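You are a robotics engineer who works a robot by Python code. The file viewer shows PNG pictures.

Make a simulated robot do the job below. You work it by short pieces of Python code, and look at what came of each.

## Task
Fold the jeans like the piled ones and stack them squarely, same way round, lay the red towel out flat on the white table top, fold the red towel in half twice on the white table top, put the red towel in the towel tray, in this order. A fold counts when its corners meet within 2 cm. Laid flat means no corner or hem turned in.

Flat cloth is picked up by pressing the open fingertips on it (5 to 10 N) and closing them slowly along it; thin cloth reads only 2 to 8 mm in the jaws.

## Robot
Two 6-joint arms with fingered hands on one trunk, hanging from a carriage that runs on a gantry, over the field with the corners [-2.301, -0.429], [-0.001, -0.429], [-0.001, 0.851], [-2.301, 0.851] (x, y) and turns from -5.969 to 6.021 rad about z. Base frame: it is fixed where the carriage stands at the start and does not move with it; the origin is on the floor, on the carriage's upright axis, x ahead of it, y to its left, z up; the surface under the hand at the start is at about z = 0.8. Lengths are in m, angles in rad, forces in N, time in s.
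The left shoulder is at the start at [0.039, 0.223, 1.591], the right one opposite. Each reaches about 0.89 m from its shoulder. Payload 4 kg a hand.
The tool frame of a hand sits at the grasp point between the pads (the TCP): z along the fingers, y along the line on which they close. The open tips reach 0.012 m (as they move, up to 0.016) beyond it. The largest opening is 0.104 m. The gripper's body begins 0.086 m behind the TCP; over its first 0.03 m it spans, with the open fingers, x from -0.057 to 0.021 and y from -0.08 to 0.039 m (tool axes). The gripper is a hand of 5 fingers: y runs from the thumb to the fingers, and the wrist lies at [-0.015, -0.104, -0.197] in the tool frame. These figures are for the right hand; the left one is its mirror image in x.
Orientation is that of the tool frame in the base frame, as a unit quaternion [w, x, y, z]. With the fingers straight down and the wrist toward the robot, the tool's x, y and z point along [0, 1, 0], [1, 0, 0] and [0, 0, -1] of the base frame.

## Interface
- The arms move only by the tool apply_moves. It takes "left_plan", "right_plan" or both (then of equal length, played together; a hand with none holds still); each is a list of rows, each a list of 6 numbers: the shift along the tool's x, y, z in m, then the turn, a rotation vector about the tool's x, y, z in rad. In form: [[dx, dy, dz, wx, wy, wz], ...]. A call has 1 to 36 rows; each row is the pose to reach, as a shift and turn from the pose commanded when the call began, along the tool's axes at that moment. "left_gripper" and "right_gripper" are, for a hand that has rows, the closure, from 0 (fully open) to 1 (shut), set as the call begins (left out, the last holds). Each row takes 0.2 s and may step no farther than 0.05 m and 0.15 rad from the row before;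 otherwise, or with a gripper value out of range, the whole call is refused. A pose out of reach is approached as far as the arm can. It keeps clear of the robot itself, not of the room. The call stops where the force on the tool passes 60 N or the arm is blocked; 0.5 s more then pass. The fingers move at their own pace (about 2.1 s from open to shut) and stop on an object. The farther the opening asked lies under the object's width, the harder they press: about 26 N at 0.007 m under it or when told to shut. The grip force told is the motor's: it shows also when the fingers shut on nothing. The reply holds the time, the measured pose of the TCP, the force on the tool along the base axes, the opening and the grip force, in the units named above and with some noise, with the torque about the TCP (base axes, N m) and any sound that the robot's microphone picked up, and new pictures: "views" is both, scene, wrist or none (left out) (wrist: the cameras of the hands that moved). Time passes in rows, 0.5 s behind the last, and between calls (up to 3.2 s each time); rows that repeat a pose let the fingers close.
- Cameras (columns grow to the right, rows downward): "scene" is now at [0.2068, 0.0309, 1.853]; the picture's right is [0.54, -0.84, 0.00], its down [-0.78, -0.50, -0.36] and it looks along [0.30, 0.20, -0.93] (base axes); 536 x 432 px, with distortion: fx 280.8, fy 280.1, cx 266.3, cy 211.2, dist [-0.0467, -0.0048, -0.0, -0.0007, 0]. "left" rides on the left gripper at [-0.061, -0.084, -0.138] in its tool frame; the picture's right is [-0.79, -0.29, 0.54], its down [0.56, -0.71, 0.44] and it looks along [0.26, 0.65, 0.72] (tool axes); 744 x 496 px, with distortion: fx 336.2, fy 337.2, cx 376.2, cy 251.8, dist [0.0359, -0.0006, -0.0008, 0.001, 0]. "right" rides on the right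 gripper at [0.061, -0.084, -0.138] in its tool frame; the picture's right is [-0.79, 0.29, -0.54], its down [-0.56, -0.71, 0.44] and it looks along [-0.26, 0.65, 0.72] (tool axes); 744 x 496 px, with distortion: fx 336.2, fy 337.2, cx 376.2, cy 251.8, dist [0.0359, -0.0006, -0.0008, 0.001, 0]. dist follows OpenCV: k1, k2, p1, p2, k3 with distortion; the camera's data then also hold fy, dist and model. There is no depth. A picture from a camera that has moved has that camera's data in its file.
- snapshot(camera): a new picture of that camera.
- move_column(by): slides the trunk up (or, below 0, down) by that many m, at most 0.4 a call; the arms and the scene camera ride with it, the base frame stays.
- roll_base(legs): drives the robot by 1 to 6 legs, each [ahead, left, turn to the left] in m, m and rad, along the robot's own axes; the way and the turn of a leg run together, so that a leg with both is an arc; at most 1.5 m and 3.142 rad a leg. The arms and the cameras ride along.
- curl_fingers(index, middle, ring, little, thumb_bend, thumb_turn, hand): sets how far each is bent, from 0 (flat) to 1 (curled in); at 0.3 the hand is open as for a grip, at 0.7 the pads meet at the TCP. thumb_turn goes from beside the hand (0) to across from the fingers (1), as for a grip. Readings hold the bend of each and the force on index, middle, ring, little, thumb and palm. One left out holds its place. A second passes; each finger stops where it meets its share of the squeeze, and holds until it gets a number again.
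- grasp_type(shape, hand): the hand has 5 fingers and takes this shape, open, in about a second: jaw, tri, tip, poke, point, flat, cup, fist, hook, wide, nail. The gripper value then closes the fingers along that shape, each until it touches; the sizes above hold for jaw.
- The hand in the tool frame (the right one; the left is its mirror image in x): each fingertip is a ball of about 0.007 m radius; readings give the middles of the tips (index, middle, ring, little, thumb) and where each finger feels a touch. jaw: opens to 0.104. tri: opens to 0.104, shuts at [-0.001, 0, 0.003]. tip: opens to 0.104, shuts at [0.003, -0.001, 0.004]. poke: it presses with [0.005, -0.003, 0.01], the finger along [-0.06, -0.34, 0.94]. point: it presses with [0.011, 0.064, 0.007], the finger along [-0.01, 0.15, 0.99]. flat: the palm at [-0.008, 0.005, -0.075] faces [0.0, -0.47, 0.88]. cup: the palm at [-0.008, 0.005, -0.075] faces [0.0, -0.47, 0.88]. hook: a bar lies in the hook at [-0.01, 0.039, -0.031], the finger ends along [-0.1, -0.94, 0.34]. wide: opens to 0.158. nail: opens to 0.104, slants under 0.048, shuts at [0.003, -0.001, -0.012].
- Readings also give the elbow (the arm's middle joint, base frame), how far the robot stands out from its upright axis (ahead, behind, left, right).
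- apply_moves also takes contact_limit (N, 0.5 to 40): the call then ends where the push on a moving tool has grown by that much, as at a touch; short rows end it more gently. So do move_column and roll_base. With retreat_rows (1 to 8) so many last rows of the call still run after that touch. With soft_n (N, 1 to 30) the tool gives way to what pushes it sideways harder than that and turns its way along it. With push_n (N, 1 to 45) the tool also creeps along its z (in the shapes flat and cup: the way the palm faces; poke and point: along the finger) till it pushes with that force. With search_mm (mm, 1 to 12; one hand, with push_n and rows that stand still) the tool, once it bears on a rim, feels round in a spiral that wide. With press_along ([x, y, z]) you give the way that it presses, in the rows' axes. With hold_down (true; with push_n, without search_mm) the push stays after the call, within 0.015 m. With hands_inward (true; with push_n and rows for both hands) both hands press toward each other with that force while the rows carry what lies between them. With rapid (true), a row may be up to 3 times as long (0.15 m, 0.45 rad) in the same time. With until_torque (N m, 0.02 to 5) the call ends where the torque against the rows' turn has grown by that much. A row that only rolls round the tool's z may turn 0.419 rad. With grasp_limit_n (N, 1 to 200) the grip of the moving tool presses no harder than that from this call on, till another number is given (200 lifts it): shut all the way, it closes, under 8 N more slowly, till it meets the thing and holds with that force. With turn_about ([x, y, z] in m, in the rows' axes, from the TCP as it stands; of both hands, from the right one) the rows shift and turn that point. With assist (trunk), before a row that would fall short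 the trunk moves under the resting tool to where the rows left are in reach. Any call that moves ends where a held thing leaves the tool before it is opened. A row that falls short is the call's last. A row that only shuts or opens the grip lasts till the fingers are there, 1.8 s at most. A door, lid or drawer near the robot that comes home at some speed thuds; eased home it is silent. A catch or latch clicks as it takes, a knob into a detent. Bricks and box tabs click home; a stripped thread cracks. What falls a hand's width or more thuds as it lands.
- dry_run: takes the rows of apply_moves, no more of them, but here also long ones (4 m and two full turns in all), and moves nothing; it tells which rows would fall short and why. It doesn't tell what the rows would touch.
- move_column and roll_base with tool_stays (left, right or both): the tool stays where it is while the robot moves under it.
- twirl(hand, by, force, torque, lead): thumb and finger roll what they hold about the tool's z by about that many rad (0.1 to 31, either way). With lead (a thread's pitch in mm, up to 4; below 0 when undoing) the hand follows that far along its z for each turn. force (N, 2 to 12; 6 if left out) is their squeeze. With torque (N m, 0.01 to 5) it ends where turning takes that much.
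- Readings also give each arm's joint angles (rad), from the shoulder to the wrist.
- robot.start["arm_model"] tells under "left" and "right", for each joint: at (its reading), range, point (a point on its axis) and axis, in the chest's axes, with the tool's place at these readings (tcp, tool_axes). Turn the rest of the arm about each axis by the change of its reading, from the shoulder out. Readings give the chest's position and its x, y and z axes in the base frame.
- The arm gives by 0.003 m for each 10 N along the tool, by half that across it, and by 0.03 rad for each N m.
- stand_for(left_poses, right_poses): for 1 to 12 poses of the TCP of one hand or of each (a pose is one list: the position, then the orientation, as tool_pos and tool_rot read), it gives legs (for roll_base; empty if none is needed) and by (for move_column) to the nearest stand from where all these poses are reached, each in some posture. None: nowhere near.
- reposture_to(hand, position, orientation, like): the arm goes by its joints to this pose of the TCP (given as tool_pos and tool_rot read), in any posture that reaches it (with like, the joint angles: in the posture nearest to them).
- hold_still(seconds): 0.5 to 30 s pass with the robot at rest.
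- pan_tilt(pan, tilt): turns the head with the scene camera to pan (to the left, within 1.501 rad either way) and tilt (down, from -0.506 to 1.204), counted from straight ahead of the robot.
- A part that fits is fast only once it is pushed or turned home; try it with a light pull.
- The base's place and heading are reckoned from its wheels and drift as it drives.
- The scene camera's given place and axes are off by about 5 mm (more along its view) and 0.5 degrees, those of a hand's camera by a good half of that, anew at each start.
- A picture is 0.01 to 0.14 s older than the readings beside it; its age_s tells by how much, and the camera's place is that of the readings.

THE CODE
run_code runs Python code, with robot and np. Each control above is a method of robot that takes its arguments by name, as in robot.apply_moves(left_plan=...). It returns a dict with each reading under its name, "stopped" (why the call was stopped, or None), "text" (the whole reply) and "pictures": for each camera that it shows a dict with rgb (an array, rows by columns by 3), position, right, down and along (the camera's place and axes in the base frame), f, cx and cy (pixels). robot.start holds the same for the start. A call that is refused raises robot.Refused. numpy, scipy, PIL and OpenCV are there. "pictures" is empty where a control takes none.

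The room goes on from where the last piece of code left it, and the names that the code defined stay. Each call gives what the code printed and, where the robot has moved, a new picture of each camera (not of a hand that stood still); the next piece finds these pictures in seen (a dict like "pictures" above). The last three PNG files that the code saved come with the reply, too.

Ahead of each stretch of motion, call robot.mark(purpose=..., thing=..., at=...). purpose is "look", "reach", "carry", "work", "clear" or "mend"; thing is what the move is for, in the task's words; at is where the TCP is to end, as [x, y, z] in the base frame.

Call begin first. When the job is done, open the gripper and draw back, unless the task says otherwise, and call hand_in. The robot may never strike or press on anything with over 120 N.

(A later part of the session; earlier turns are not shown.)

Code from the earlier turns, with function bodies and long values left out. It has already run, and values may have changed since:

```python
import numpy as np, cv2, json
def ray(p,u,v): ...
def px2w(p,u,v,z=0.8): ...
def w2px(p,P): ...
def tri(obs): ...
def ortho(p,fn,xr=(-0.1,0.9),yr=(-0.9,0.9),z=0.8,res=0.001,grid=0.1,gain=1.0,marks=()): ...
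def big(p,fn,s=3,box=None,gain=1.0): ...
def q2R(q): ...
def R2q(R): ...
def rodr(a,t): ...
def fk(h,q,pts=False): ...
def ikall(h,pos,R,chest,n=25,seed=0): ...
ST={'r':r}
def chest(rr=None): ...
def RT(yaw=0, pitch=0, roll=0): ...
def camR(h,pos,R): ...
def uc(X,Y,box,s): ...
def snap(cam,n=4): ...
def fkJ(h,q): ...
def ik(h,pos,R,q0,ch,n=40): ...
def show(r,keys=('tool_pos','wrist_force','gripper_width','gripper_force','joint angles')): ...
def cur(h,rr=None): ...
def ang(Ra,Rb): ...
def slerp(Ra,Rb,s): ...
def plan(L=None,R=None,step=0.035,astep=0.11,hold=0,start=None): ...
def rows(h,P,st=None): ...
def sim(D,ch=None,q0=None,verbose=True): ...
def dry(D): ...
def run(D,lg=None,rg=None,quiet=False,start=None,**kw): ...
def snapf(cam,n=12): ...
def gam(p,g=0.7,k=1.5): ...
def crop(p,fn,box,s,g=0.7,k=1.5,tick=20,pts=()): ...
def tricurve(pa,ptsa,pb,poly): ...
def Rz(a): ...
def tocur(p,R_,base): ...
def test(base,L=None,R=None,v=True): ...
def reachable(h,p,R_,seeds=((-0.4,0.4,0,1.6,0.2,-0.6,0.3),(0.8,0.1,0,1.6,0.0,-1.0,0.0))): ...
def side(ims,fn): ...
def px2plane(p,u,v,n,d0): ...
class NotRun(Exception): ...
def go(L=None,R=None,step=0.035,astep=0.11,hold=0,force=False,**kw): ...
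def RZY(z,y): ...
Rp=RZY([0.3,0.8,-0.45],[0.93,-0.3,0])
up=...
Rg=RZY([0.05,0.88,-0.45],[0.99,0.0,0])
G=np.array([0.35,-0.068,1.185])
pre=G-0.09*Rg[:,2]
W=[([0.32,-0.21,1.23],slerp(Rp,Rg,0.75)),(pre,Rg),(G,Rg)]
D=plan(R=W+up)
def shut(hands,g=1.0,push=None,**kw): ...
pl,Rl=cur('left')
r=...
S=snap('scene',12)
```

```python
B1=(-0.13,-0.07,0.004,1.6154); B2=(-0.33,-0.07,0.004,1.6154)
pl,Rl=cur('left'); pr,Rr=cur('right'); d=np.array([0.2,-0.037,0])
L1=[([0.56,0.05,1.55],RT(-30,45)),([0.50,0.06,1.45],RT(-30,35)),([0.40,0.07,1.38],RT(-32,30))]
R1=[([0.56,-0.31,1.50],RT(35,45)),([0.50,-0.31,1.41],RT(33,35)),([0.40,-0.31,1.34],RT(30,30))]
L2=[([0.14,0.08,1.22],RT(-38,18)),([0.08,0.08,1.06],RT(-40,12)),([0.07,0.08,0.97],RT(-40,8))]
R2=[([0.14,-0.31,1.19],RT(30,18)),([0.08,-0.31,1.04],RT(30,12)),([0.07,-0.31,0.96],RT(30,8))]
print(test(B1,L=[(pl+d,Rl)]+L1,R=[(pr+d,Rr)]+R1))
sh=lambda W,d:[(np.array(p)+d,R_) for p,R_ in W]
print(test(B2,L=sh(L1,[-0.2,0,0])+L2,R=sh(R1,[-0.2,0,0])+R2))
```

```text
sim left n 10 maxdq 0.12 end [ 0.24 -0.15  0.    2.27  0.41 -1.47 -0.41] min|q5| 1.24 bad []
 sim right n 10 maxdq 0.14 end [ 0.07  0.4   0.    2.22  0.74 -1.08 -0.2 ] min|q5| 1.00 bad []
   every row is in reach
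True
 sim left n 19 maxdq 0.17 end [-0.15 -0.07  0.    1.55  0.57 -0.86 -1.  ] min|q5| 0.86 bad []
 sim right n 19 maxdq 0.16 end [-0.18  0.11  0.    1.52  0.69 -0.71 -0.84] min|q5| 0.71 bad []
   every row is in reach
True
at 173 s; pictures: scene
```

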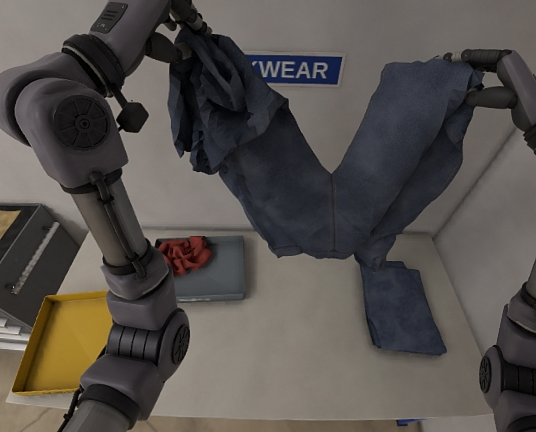

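```python
robot.mark(purpose="work",thing="jeans: lay the hip flat, waist at the back",at=[0.07,-0.31,0.96])
r=robot.roll_base(legs=[[0.2,-0.037,0]]); ST['r']=r
r=go(L=L1,R=R1,step=0.03,quiet=True)
r=robot.roll_base(legs=[[-0.2,0,0]]); ST['r']=r
r=go(L=L2,R=R2,step=0.03)
r=robot.pan_tilt(pan=0.0,tilt=1.15); ST['r']=r
S=snap('scene',6); ortho(S,'a.png',xr=(-0.1,0.75),yr=(-0.55,0.3),z=0.82,res=0.0007,gain=2.0)
```

```text
t 184.2 stopped None base [-0.3306, -0.0712, 0.006] chest z 1.6147
  left [[0.0686, 0.0815, 0.9726], [0.0, 0.0, -1.8], 0.0, 25.7, [-0.159, -0.079, 0.0, 1.559, 0.576, -0.855, -1.005]]
  right [[0.0704, -0.3086, 0.9603], [-0.4, 0.1, 0.1], 0.02, 25.6, [-0.19, 0.117, 0.0, 1.531, 0.696, -0.703, -0.848]]
  > left joints allow a turn about the tool's z of: [2.269, -0.349]
  > right joints allow a turn about the tool's z of: [1.396, -2.443]
at 185 s; pictures: scene, right, left, a.png
```

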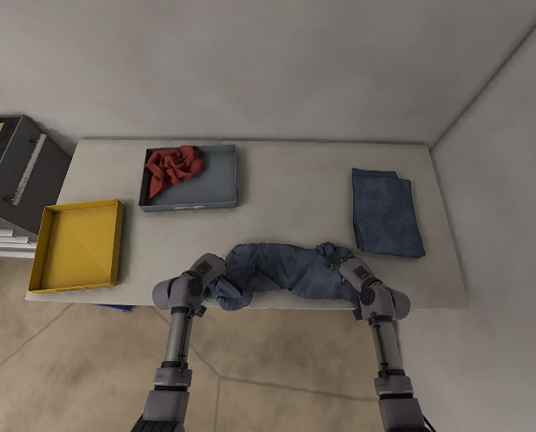

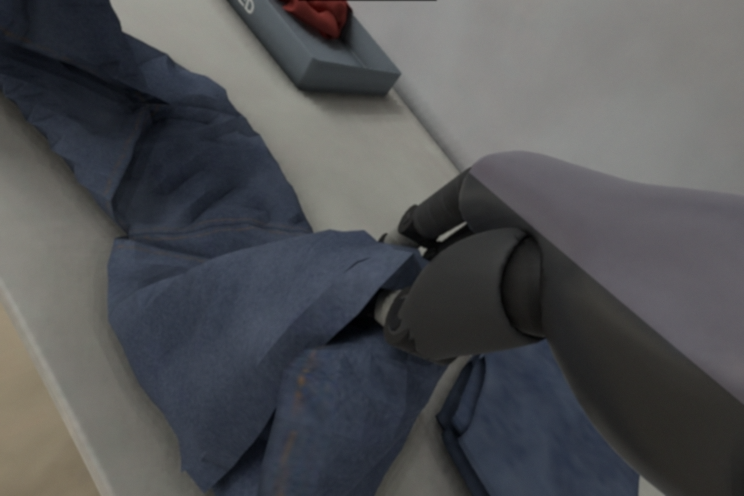

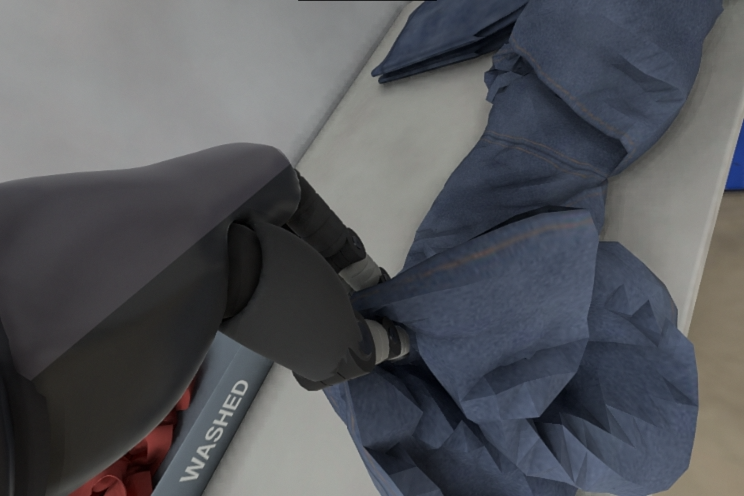

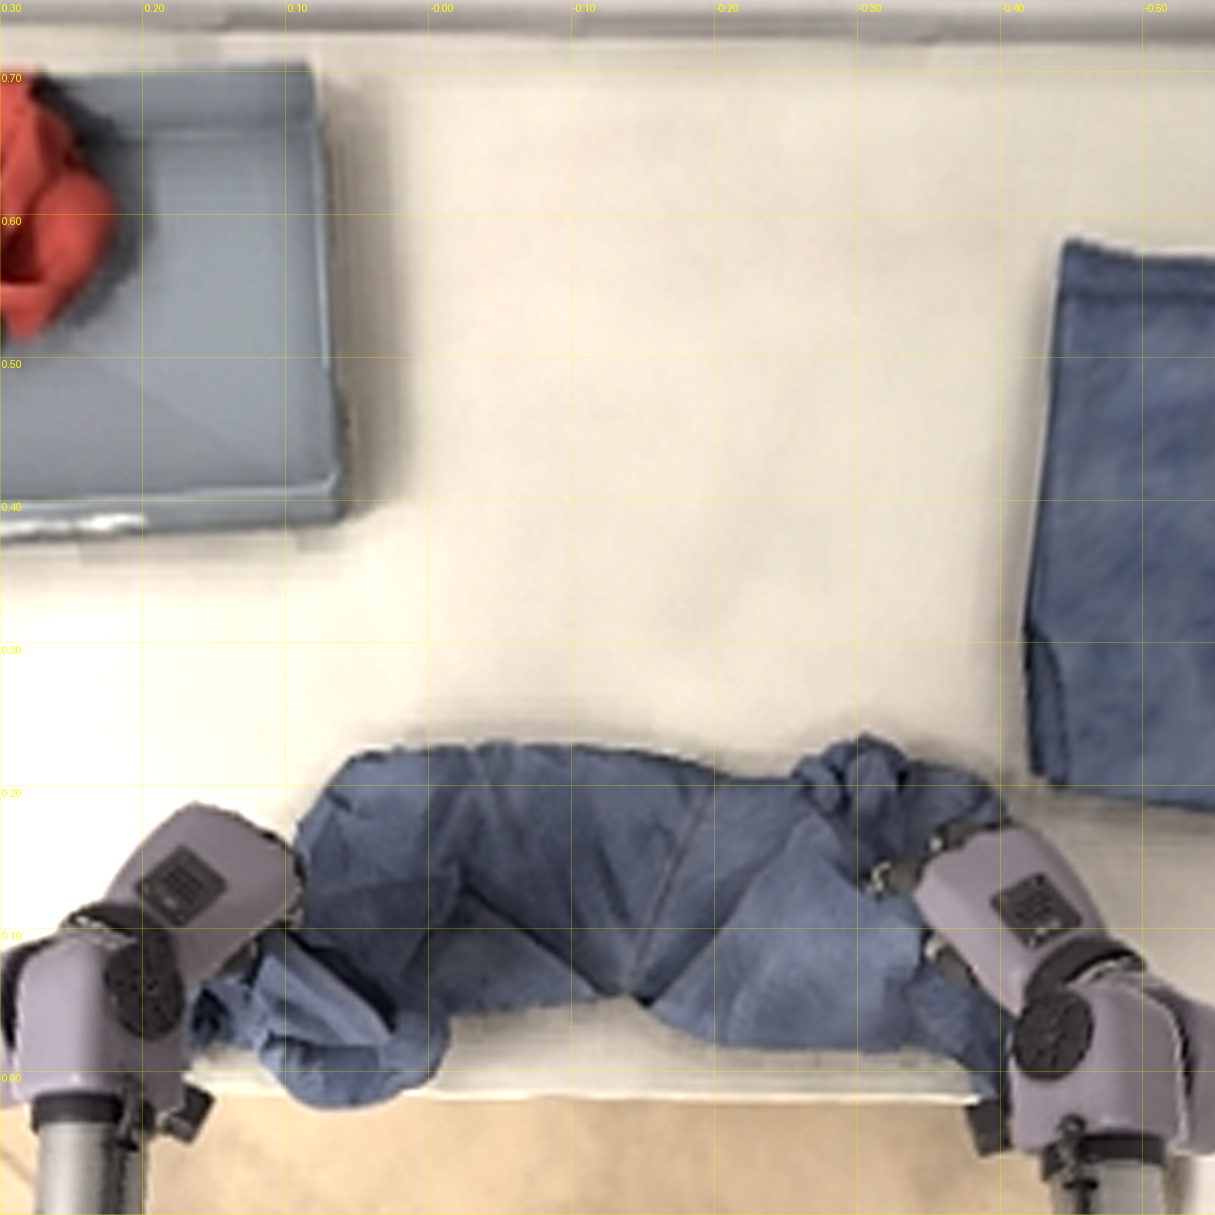

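```python
robot.mark(purpose="mend",thing="jeans: lift the hip to lay it again",at=[0.56,-0.31,1.40])
r=go(L=[([0.10,0.07,1.15],RT(-38,15)),([0.2,0.06,1.35],RT(-34,28)),([0.36,0.055,1.46],RT(-30,35))],R=[([0.10,-0.31,1.13],RT(30,15)),([0.2,-0.31,1.32],RT(30,28)),([0.36,-0.31,1.42],RT(32,35))],quiet=True)
r=robot.roll_base(legs=[[0.2,0,0]]); show(r)
S=snap('scene',6); crop(S,'a.png',(130,20,420,260),4.5,k=1.9)
```

```text
sim left n 18 maxdq 0.12 end [ 0.68 -0.14  0.    1.75  0.39 -1.28 -0.38] min|q5| 0.92 bad []
 sim right n 18 maxdq 0.11 end [ 0.61  0.27  0.    1.7   0.83 -1.15 -0.41] min|q5| 0.76 bad []
Traceback (most recent call last):
  File "code55", line 3, in <module>
    r=go(L=[([0.10,0.07,1.15],RT(-38,15)),([0.2,0.06,1.35],RT(-34,28)),([0.36,0.055,1.46],RT(-30,35))],R=[([0.10,-0.31,1.13],RT(30,15)),([0.2,-0.31,1.32],RT(30,28)),([0.36,-0.31,1.42],RT(32,35))],quiet=True)
  File "code29", line 6, in go
    sim(D); raise NotRun(d.split('\n')[0][:500])
            ^^^^^^^^^^^^^^^^^^^^^^^^^^^^^^^^^^^^
NotRun: left hand would fall short: row 11, 12, 13, 14 (row 11: the arm would meet the robot's body; short by 0.006 m and 0.0 rad; another posture of the arm reaches the last pose; with assist the robot looks for a place from which the rows are in reach)
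at 185 s; pictures: scene
```

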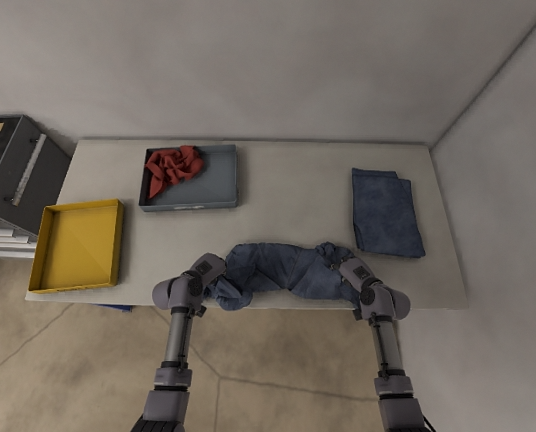

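```python
r=go(L=[([0.10,0.085,1.15],RT(-42,15)),([0.2,0.08,1.35],RT(-38,28)),([0.36,0.065,1.46],RT(-33,35))],R=[([0.10,-0.31,1.13],RT(30,15)),([0.2,-0.31,1.32],RT(30,28)),([0.36,-0.31,1.42],RT(32,35))],quiet=True)
S0_=snap('scene',4)
r=robot.roll_base(legs=[[0.2,0,0]]); show(r)
S=snap('scene',6); crop(S,'a.png',(130,0,420,240),4.5,k=1.9)
```

```text
t 191.4 stopped None base [-0.1288, -0.0677, 0.003] chest z 1.6146
  left [[0.5641, 0.0632, 1.456], [-0.3, 0.3, -2.5], 0.0, 26.1, [0.702, -0.086, 0.0, 1.716, 0.494, -1.281, -0.405]]
  right [[0.5612, -0.3094, 1.4171], [-0.5, 0.3, -3.7], 0.02, 26.0, [0.611, 0.262, 0.0, 1.695, 0.82, -1.147, -0.405]]
at 192 s; pictures: scene, right, left, a.png
```

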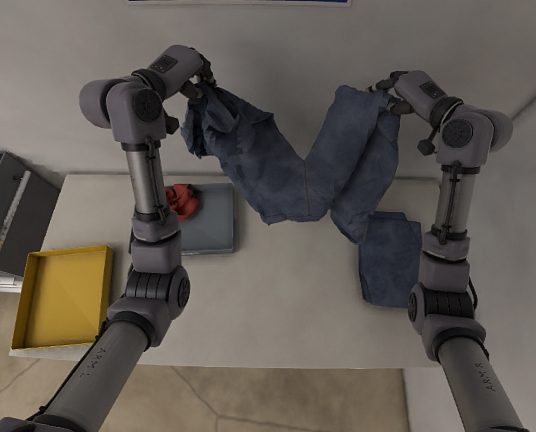

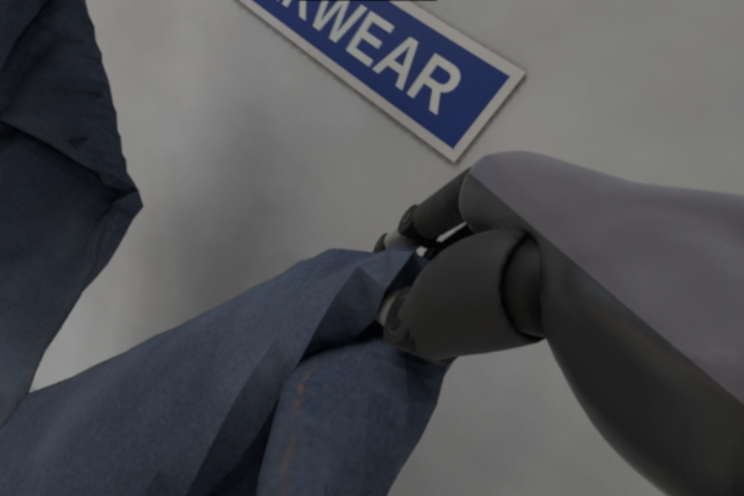

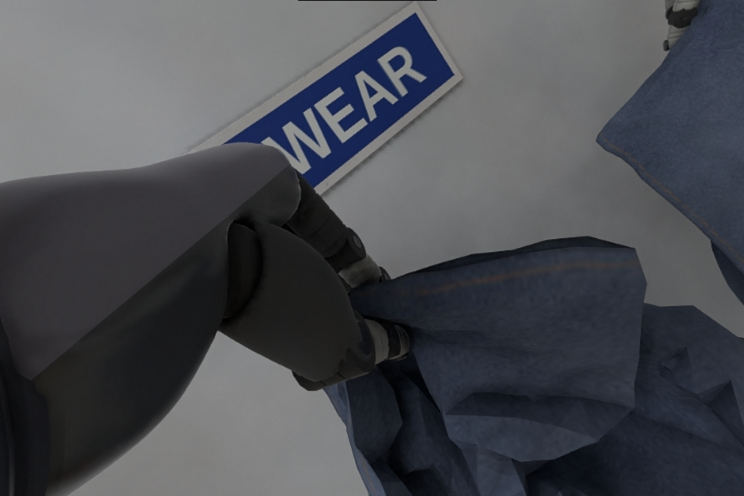

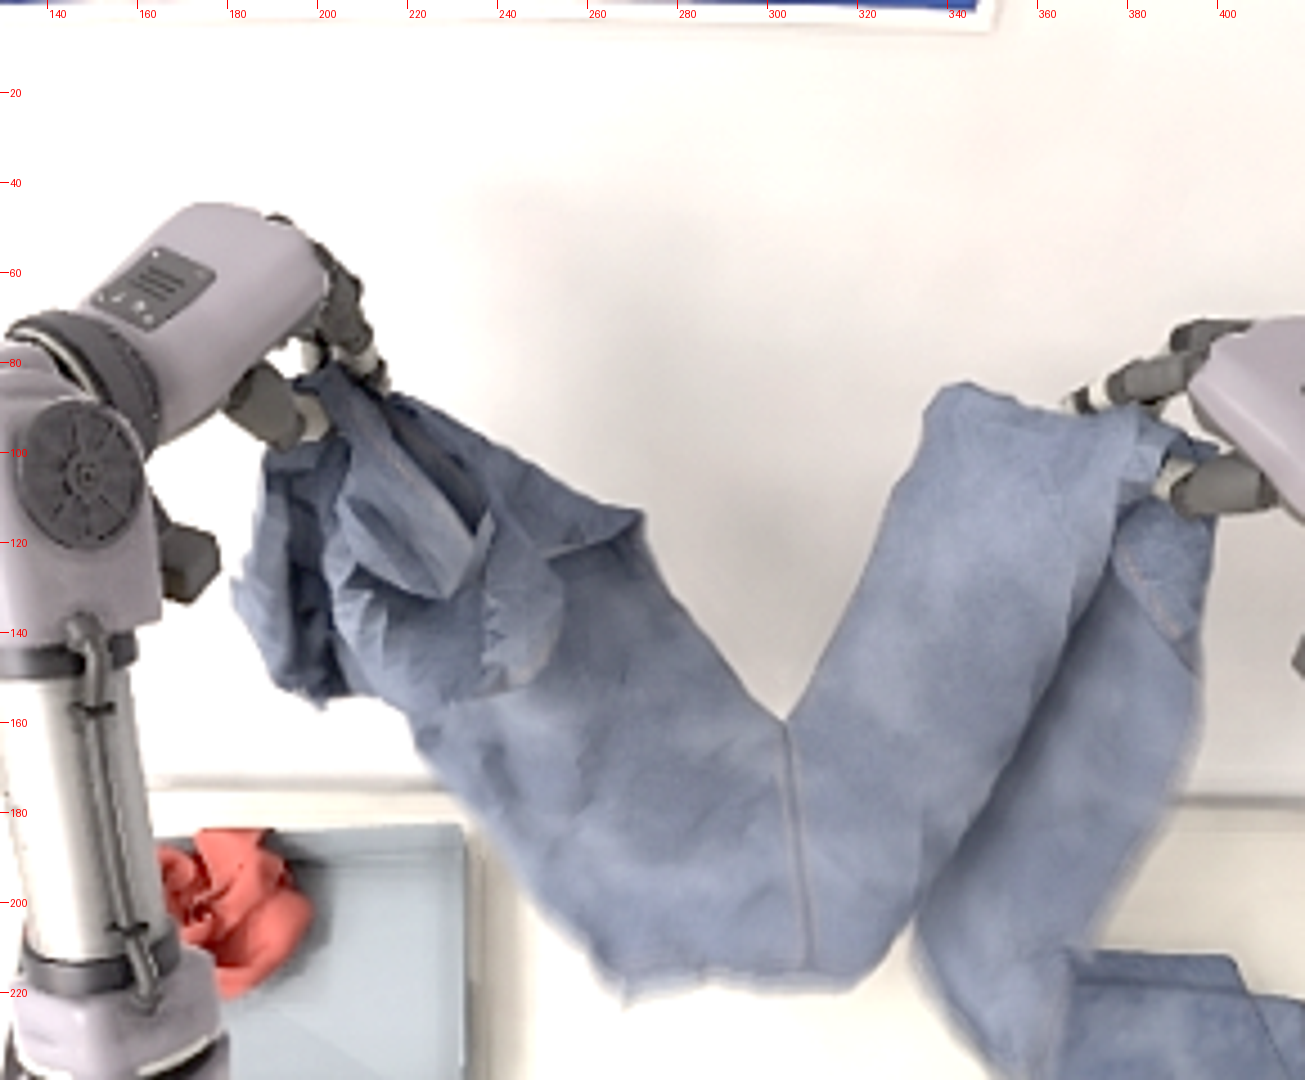

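```python
print([px2plane(S,309,220,[1,0,0],x) for x in (0.52,0.57,0.62)],px2plane(S,304,160,[1,0,0],0.57))
L1=[([0.57,0.07,1.30],RT(-35,28)),([0.48,0.08,1.2],RT(-38,20)),([0.36,0.085,1.12],RT(-40,14)),([0.25,0.09,1.06],RT(-42,10))]
R1=[([0.57,-0.29,1.27],RT(32,28)),([0.48,-0.29,1.18],RT(32,20)),([0.36,-0.29,1.10],RT(32,14)),([0.25,-0.29,1.04],RT(32,10))]
r=go(L=L1,R=R1,step=0.03,quiet=True)
r=robot.roll_base(legs=[[-0.17,0,0]]); show(r)
S=snap('scene',6); ortho(S,'a.png',xr=(-0.1,0.75),yr=(-0.55,0.3),z=0.82,res=0.0007,gain=2.0)
```

```text
[array([ 0.52 , -0.235,  0.832]), array([ 0.57 , -0.255,  0.71 ]), array([ 0.62 , -0.275,  0.589])] [ 0.57  -0.175  1.181]
t 200.9 stopped None base [-0.2976, -0.0702, 0.003] chest z 1.6151
  left [[0.0823, 0.0879, 1.0617], [0.2, -0.5, -1.5], 0.0, 25.8, [-0.274, -0.065, 0.0, 1.932, 0.548, -1.079, -0.892]]
  right [[0.0809, -0.29, 1.041], [0.0, -0.8, -1.7], 0.02, 25.8, [-0.323, 0.117, 0.0, 1.885, 0.611, -0.873, -0.709]]
at 201 s; pictures: scene, right, left, a.png
```

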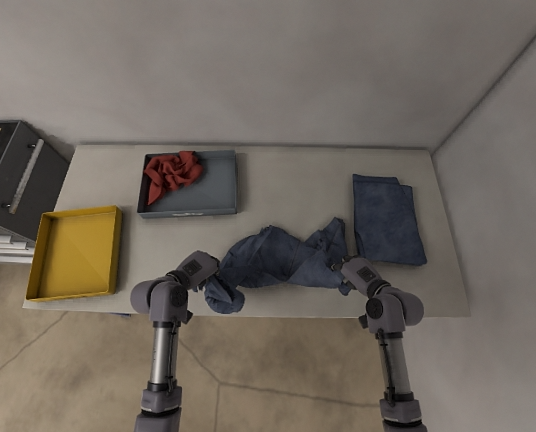

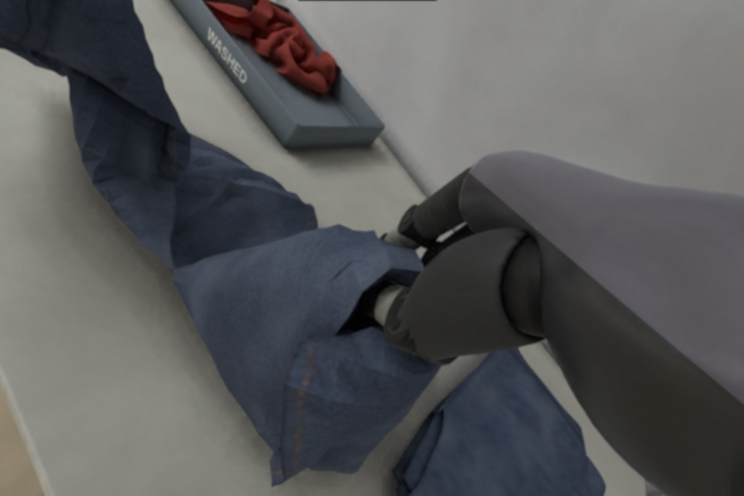

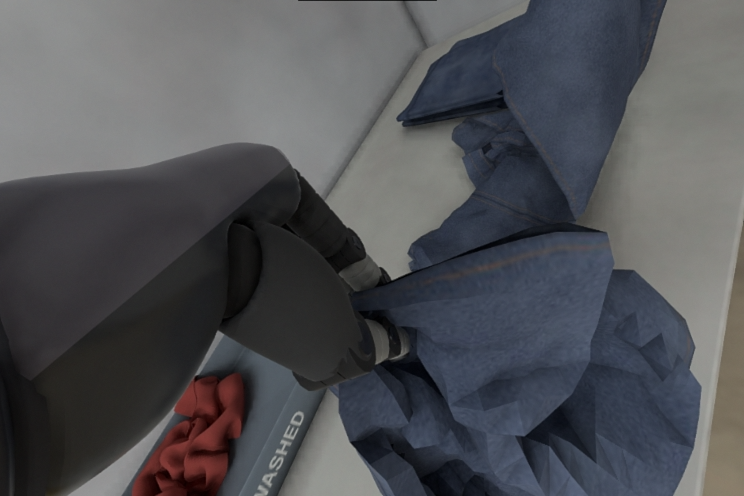

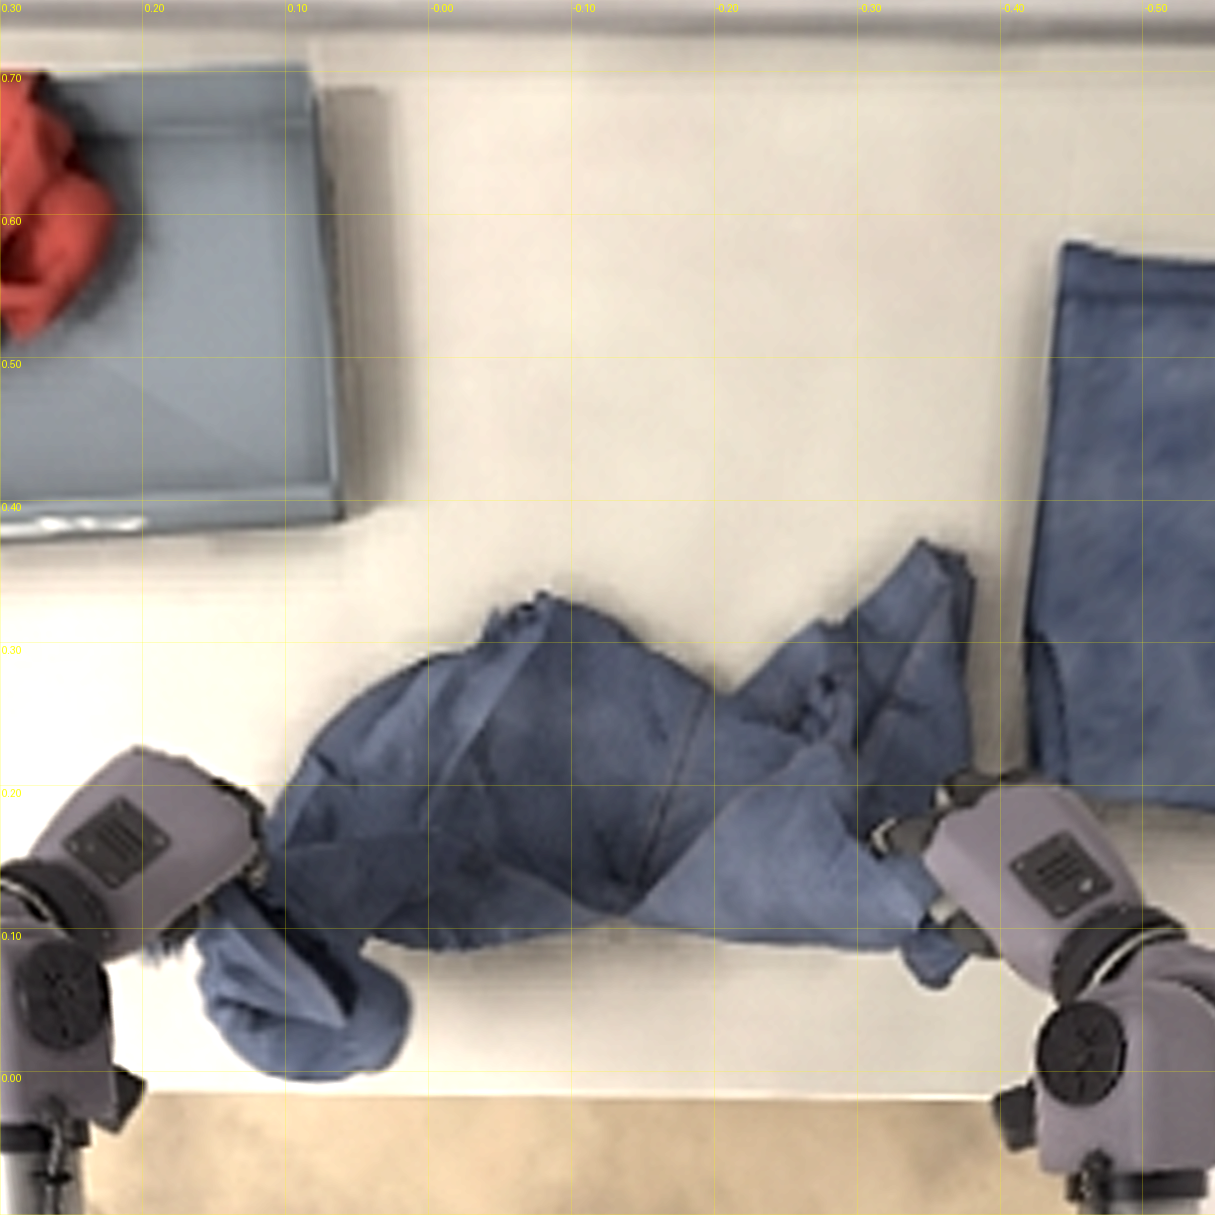

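```python
B=(-0.05,-0.17,0.003,1.50)
L2=[([0.42,0.0,1.08],RT(-40,15)),([0.53,-0.015,0.98],RT(-35,12)),([0.58,-0.02,0.93],RT(-32,12))]
R2=[([0.42,-0.32,1.06],RT(38,15)),([0.53,-0.325,0.96],RT(35,12)),([0.58,-0.33,0.90],RT(32,12))]
print(test(B,L=[([0.33,0.0,1.10],RT(-42,10))]+L2,R=[([0.33,-0.37,1.08],RT(32,10))]+R2))
```

```text
sim left n 10 maxdq 0.29 end [ 0.45 -0.07  0.    0.99  0.52 -0.75 -0.81] min|q5| 0.75 bad []
 sim right n 10 maxdq 0.37 end [ 0.5  -0.04  0.    0.83  0.64 -0.66 -0.93] min|q5| 0.66 bad []
   every row is in reach
True
at 204 s; pictures: scene
```

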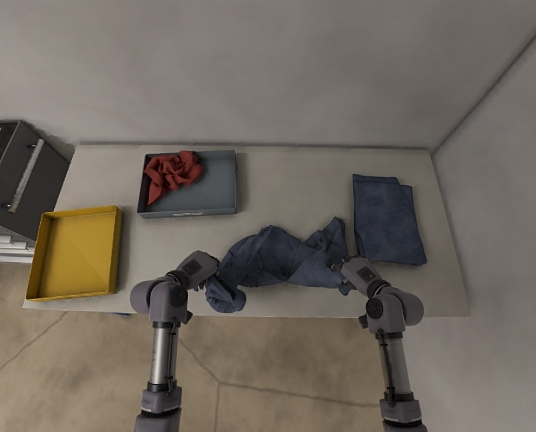

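```python
robot.mark(purpose="mend",thing="jeans: lay the hip with the waistband at the front",at=[0.58,-0.33,0.90])
r=go(L=[([0.12,0.09,1.23],RT(-43,15))],R=[([0.12,-0.26,1.21],RT(38,15))],quiet=True)
r=robot.roll_base(legs=[[0.245,-0.098,0]]); ST['r']=r
r=robot.move_column(by=-0.115); show(r)
r=go(L=L2,R=R2,step=0.03)
S=snap('scene',6); ortho(S,'a.png',xr=(-0.1,0.75),yr=(-0.55,0.3),z=0.82,res=0.0007,gain=2.0)
```

```text
t 209.9 stopped None base [-0.0501, -0.1616, 0.004] chest z 1.5001
  left [[0.366, -0.0082, 1.1191], [0.0, -0.2, -2.4], 0.0, 25.4, [-0.117, -0.033, 0.0, 2.309, 0.553, -1.47, -0.613]]
  right [[0.3646, -0.3573, 1.0958], [0.1, -0.4, -2.3], 0.0199, 26.0, [-0.194, 0.127, 0.0, 2.278, 0.599, -1.285, -0.51]]
t 212.6 stopped None base [-0.0501, -0.1616, 0.004] chest z 1.5
  left [[0.5793, -0.0188, 0.9277], [-0.6, 0.2, -0.9], 0.0, 25.8, [0.468, -0.079, 0.0, 0.963, 0.527, -0.738, -0.824]]
  right [[0.5786, -0.3316, 0.8976], [-0.1, -0.8, -0.4], 0.0199, 25.3, [0.524, -0.024, 0.0, 0.785, 0.667, -0.653, -0.951]]
  > left joints allow a turn about the tool's z of: [0.524, -0.698]
  > right joints allow a turn about the tool's z of: [0.524, -0.349]
at 213 s; pictures: scene, right, left, a.png
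```

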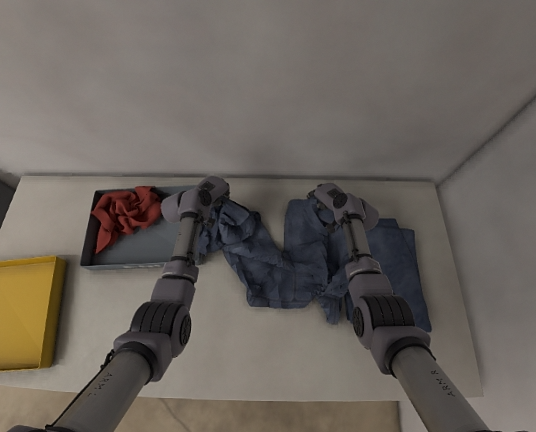

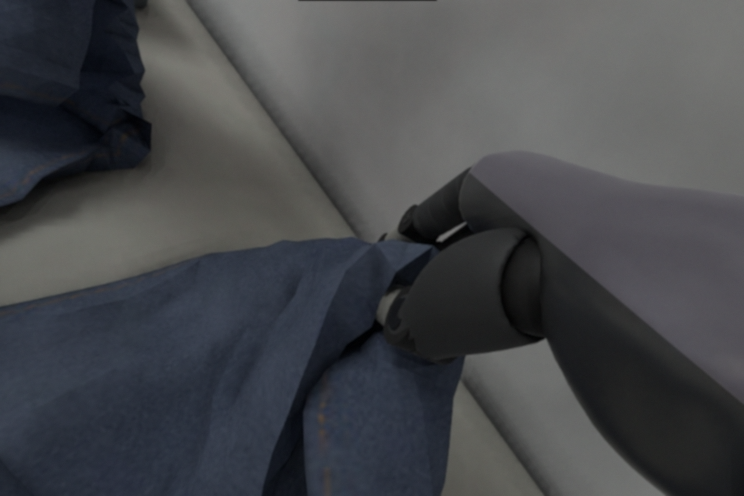

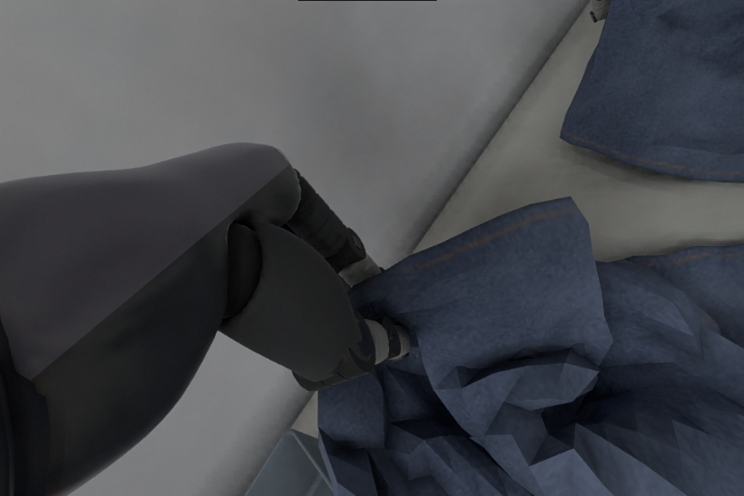

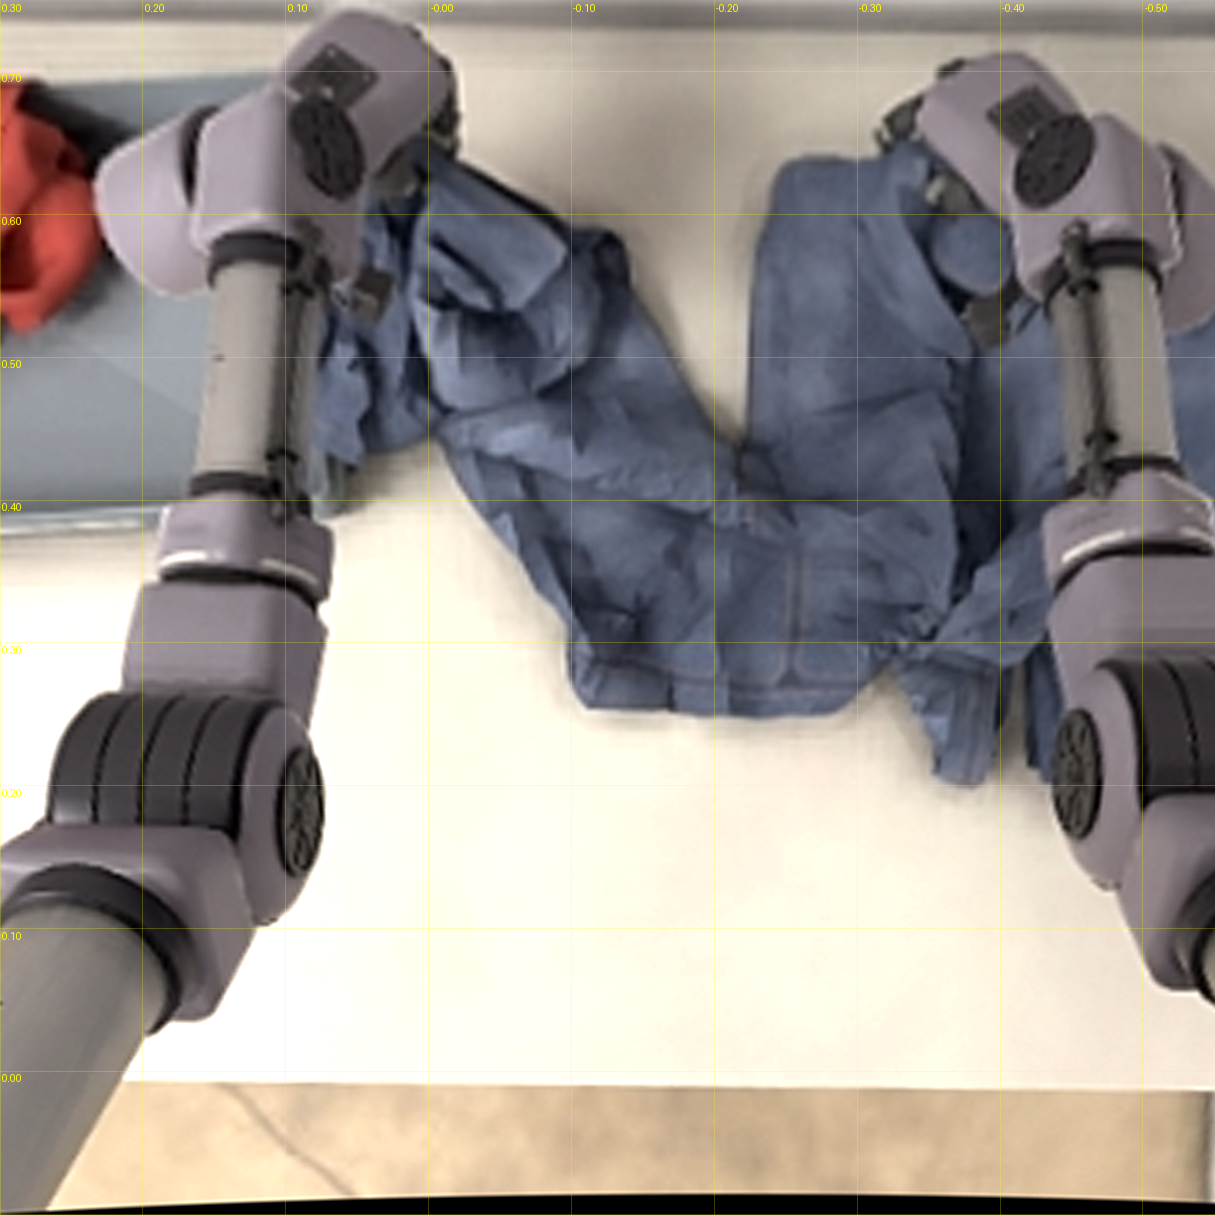

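```python
robot.mark(purpose="clear",thing="jeans legs",at=[0.55,-0.34,1.0])
r=go(L=[cur('left')],R=[cur('right')],hold=4,lg=0.2,rg=0.2,quiet=True)
robot.mark(purpose="reach",thing="waistband of the jeans",at=[0.16,-0.42,0.92])
r=go(L=[([0.55,0.0,1.02],RT(-35,12)),([0.42,0.02,1.03],RT(-35,5)),([0.36,0.02,0.99],RT(-30,3))],R=[([0.55,-0.35,1.0],RT(32,12)),([0.42,-0.38,1.02],RT(25,5)),([0.36,-0.38,0.99],RT(15,3))],quiet=True)
r=robot.roll_base(legs=[[-0.2,-0.06,0]]); show(r)
S=snap('scene',6); HL=snap('left',5); HR=snap('right',5)
ortho(S,'a.png',xr=(0.1,0.7),yr=(-0.55,0.15),z=0.83,res=0.0006,grid=0.05,gain=2.0)
crop(HR,'b.png',(0,60,460,400),3,k=1.7); crop(HL,'c.png',(340,40,744,400),3,k=1.7)
```

```text
t 220.4 stopped None base [-0.2519, -0.2255, 0.002] chest z 1.4994
  left [[0.1613, -0.0417, 0.9893], [0.0, 0.5, 0.2], 0.0818, 0.1, [-0.171, -0.113, 0.0, 1.988, 0.267, -1.223, -0.595]]
  right [[0.1607, -0.4387, 0.9898], [-0.1, 0.4, 0.1], 0.0825, 0.0, [-0.22, -0.112, 0.0, 2.0, 0.101, -1.11, -0.333]]
at 220 s; pictures: scene, right, left, a.png, b.png, c.png
```

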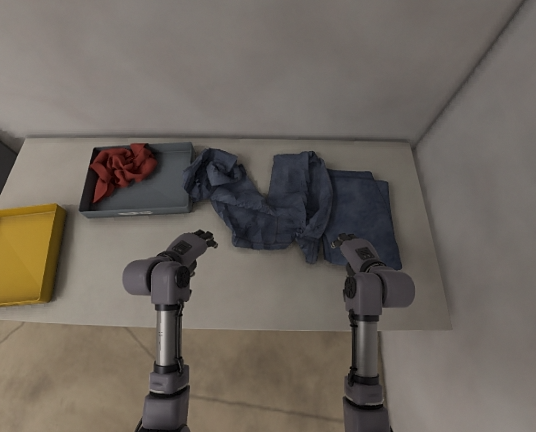

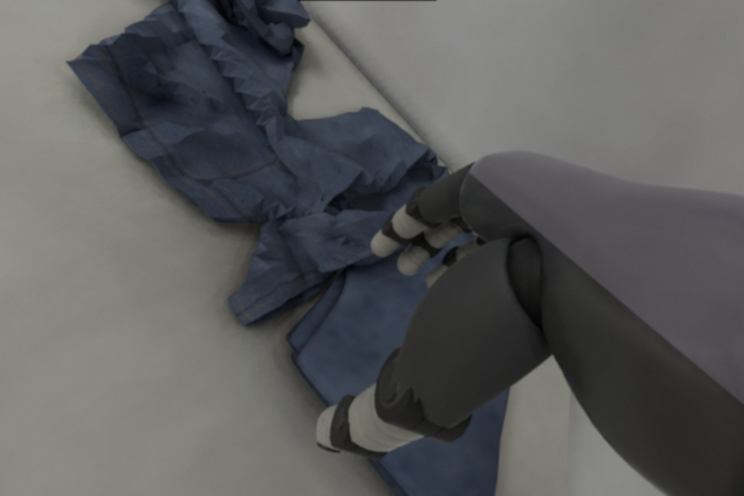

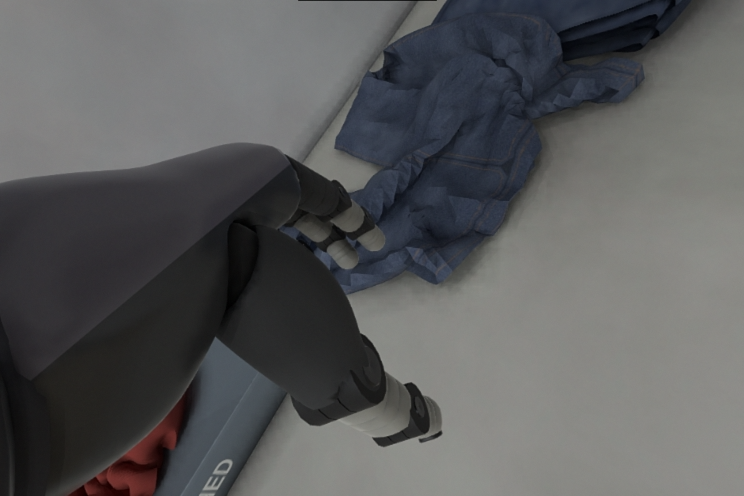

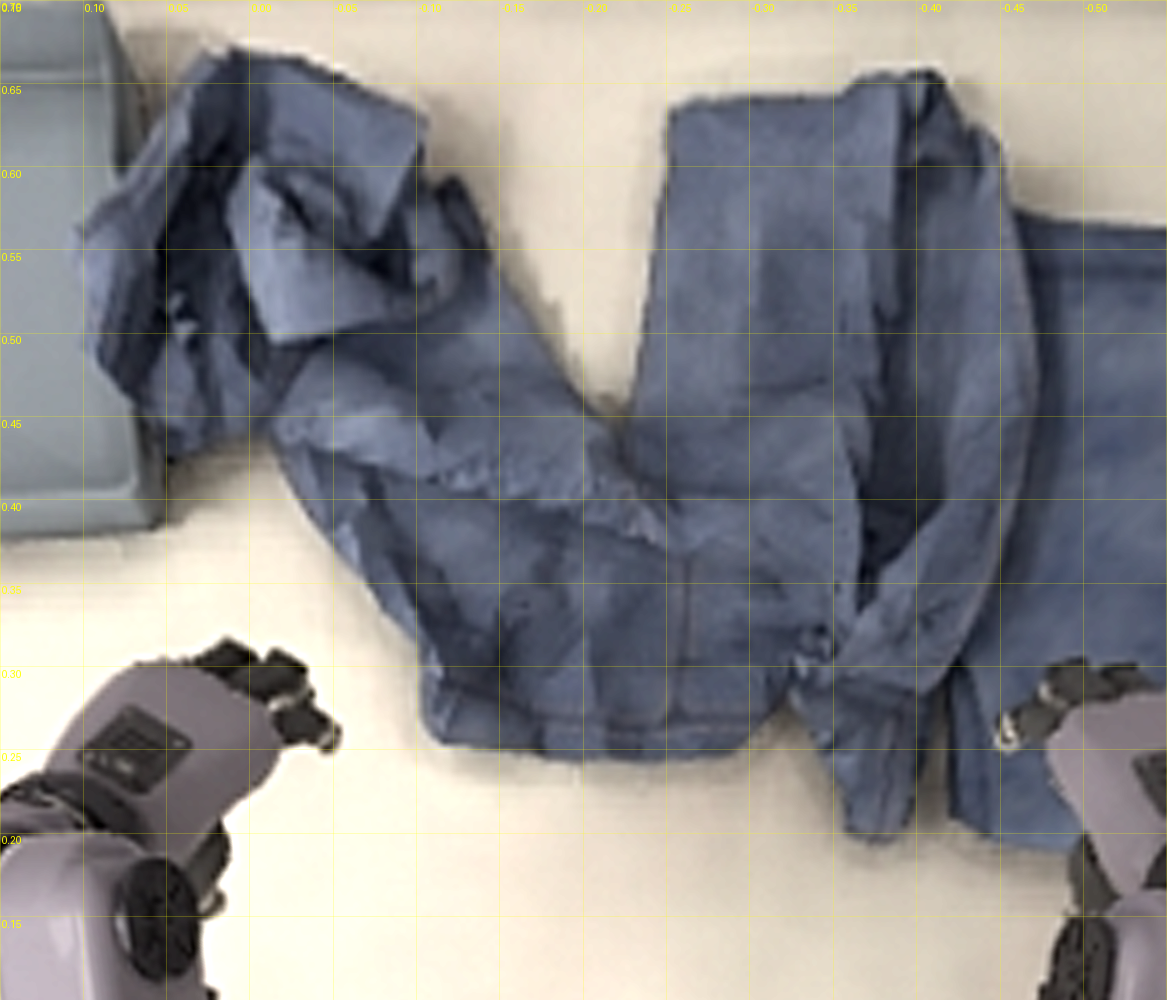

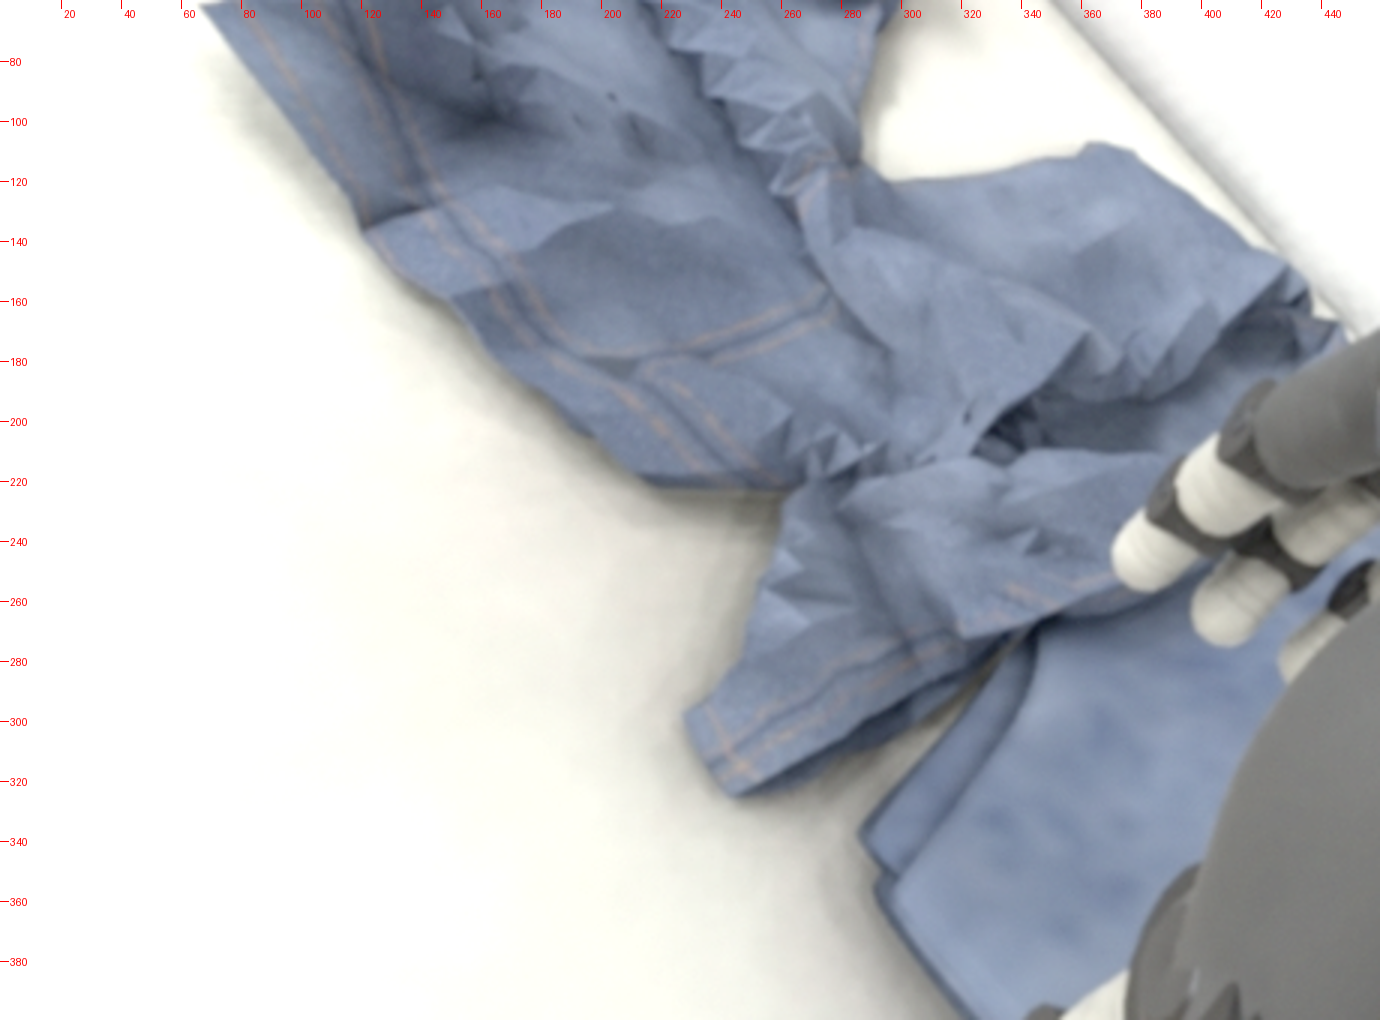

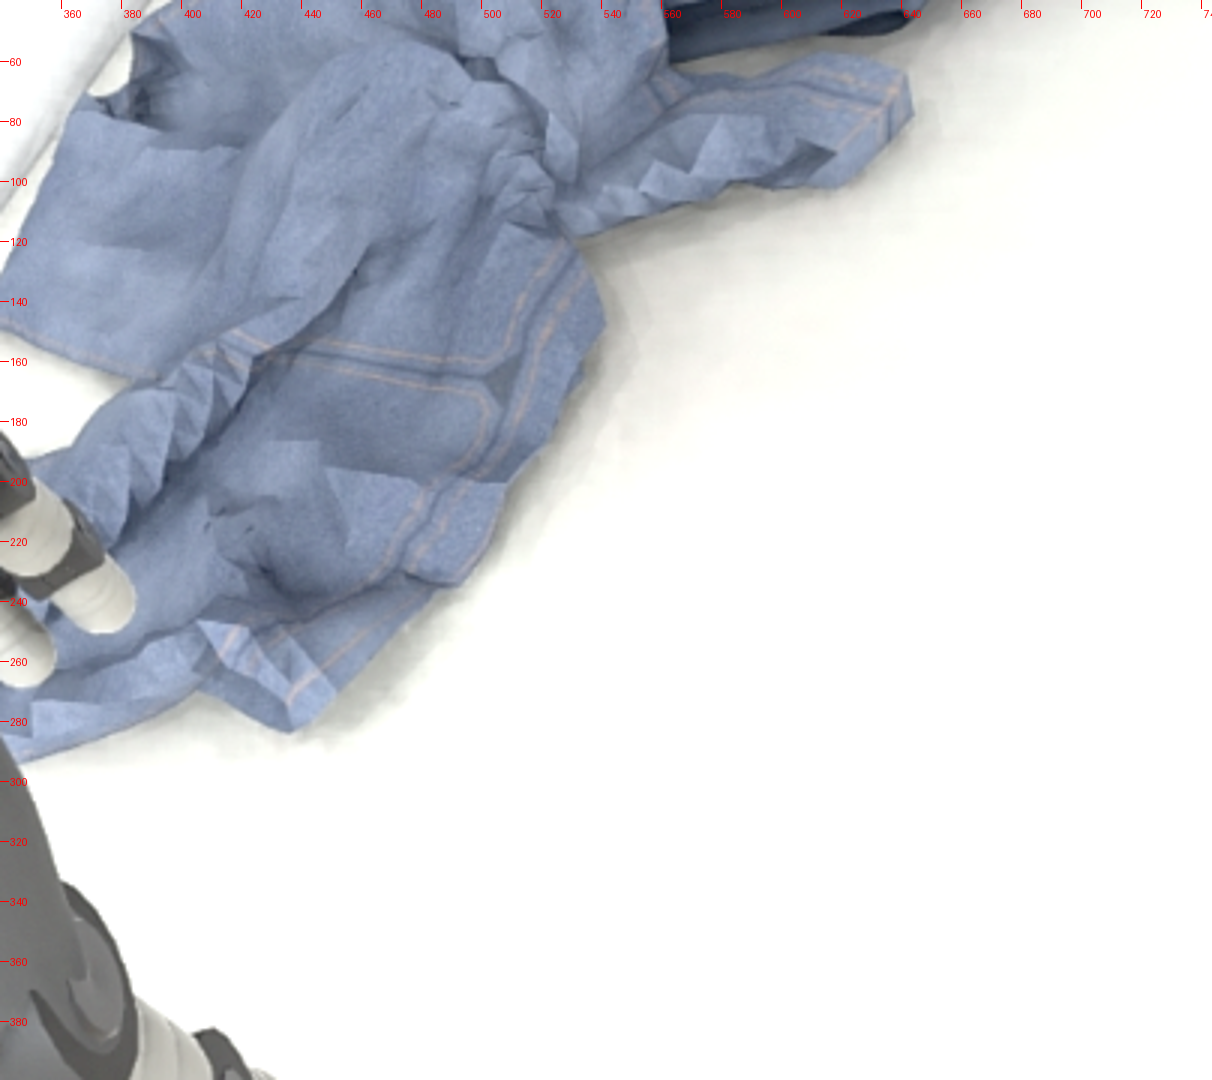

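```python
print('corner',tri([(HL,451,271),(HR,67,62)]),tri([(HL,436,284),(HR,67,62)]))
print('kink',tri([(HL,492,235),(HR,120,137)]),'centre',tri([(HL,508,167),(HR,206,182)]),'right end',tri([(HL,541,147),(HR,213,221)]))
print('hem',tri([(HL,636,72),(HR,243,316)]))
A=crop(HR,None,(50,10,200,160),6,k=1.8,tick=10); B=crop(HL,None,(380,190,510,300),7,k=1.8,tick=10); side([A,B],'a.png')
```

```text
corner (array([ 0.245, -0.114,  0.836]), [9.420664849915867e-06, 9.420664849794033e-06]) (array([ 0.258, -0.097,  0.821]), [0.0031502605843585496, 0.003150260584358407])
kink (array([ 0.244, -0.176,  0.809]), [4.1027214285164664e-05, 4.102721428515738e-05]) centre (array([ 0.268, -0.256,  0.82 ]), [0.0009705019122716827, 0.0009705019122715243]) right end (array([ 0.248, -0.292,  0.813]), [0.0009471960176615966, 0.0009471960176615191])
hem (array([ 0.196, -0.383,  0.821]), [0.0016494987384162196, 0.0016494987384161929])
at 220 s; pictures: a.png
```

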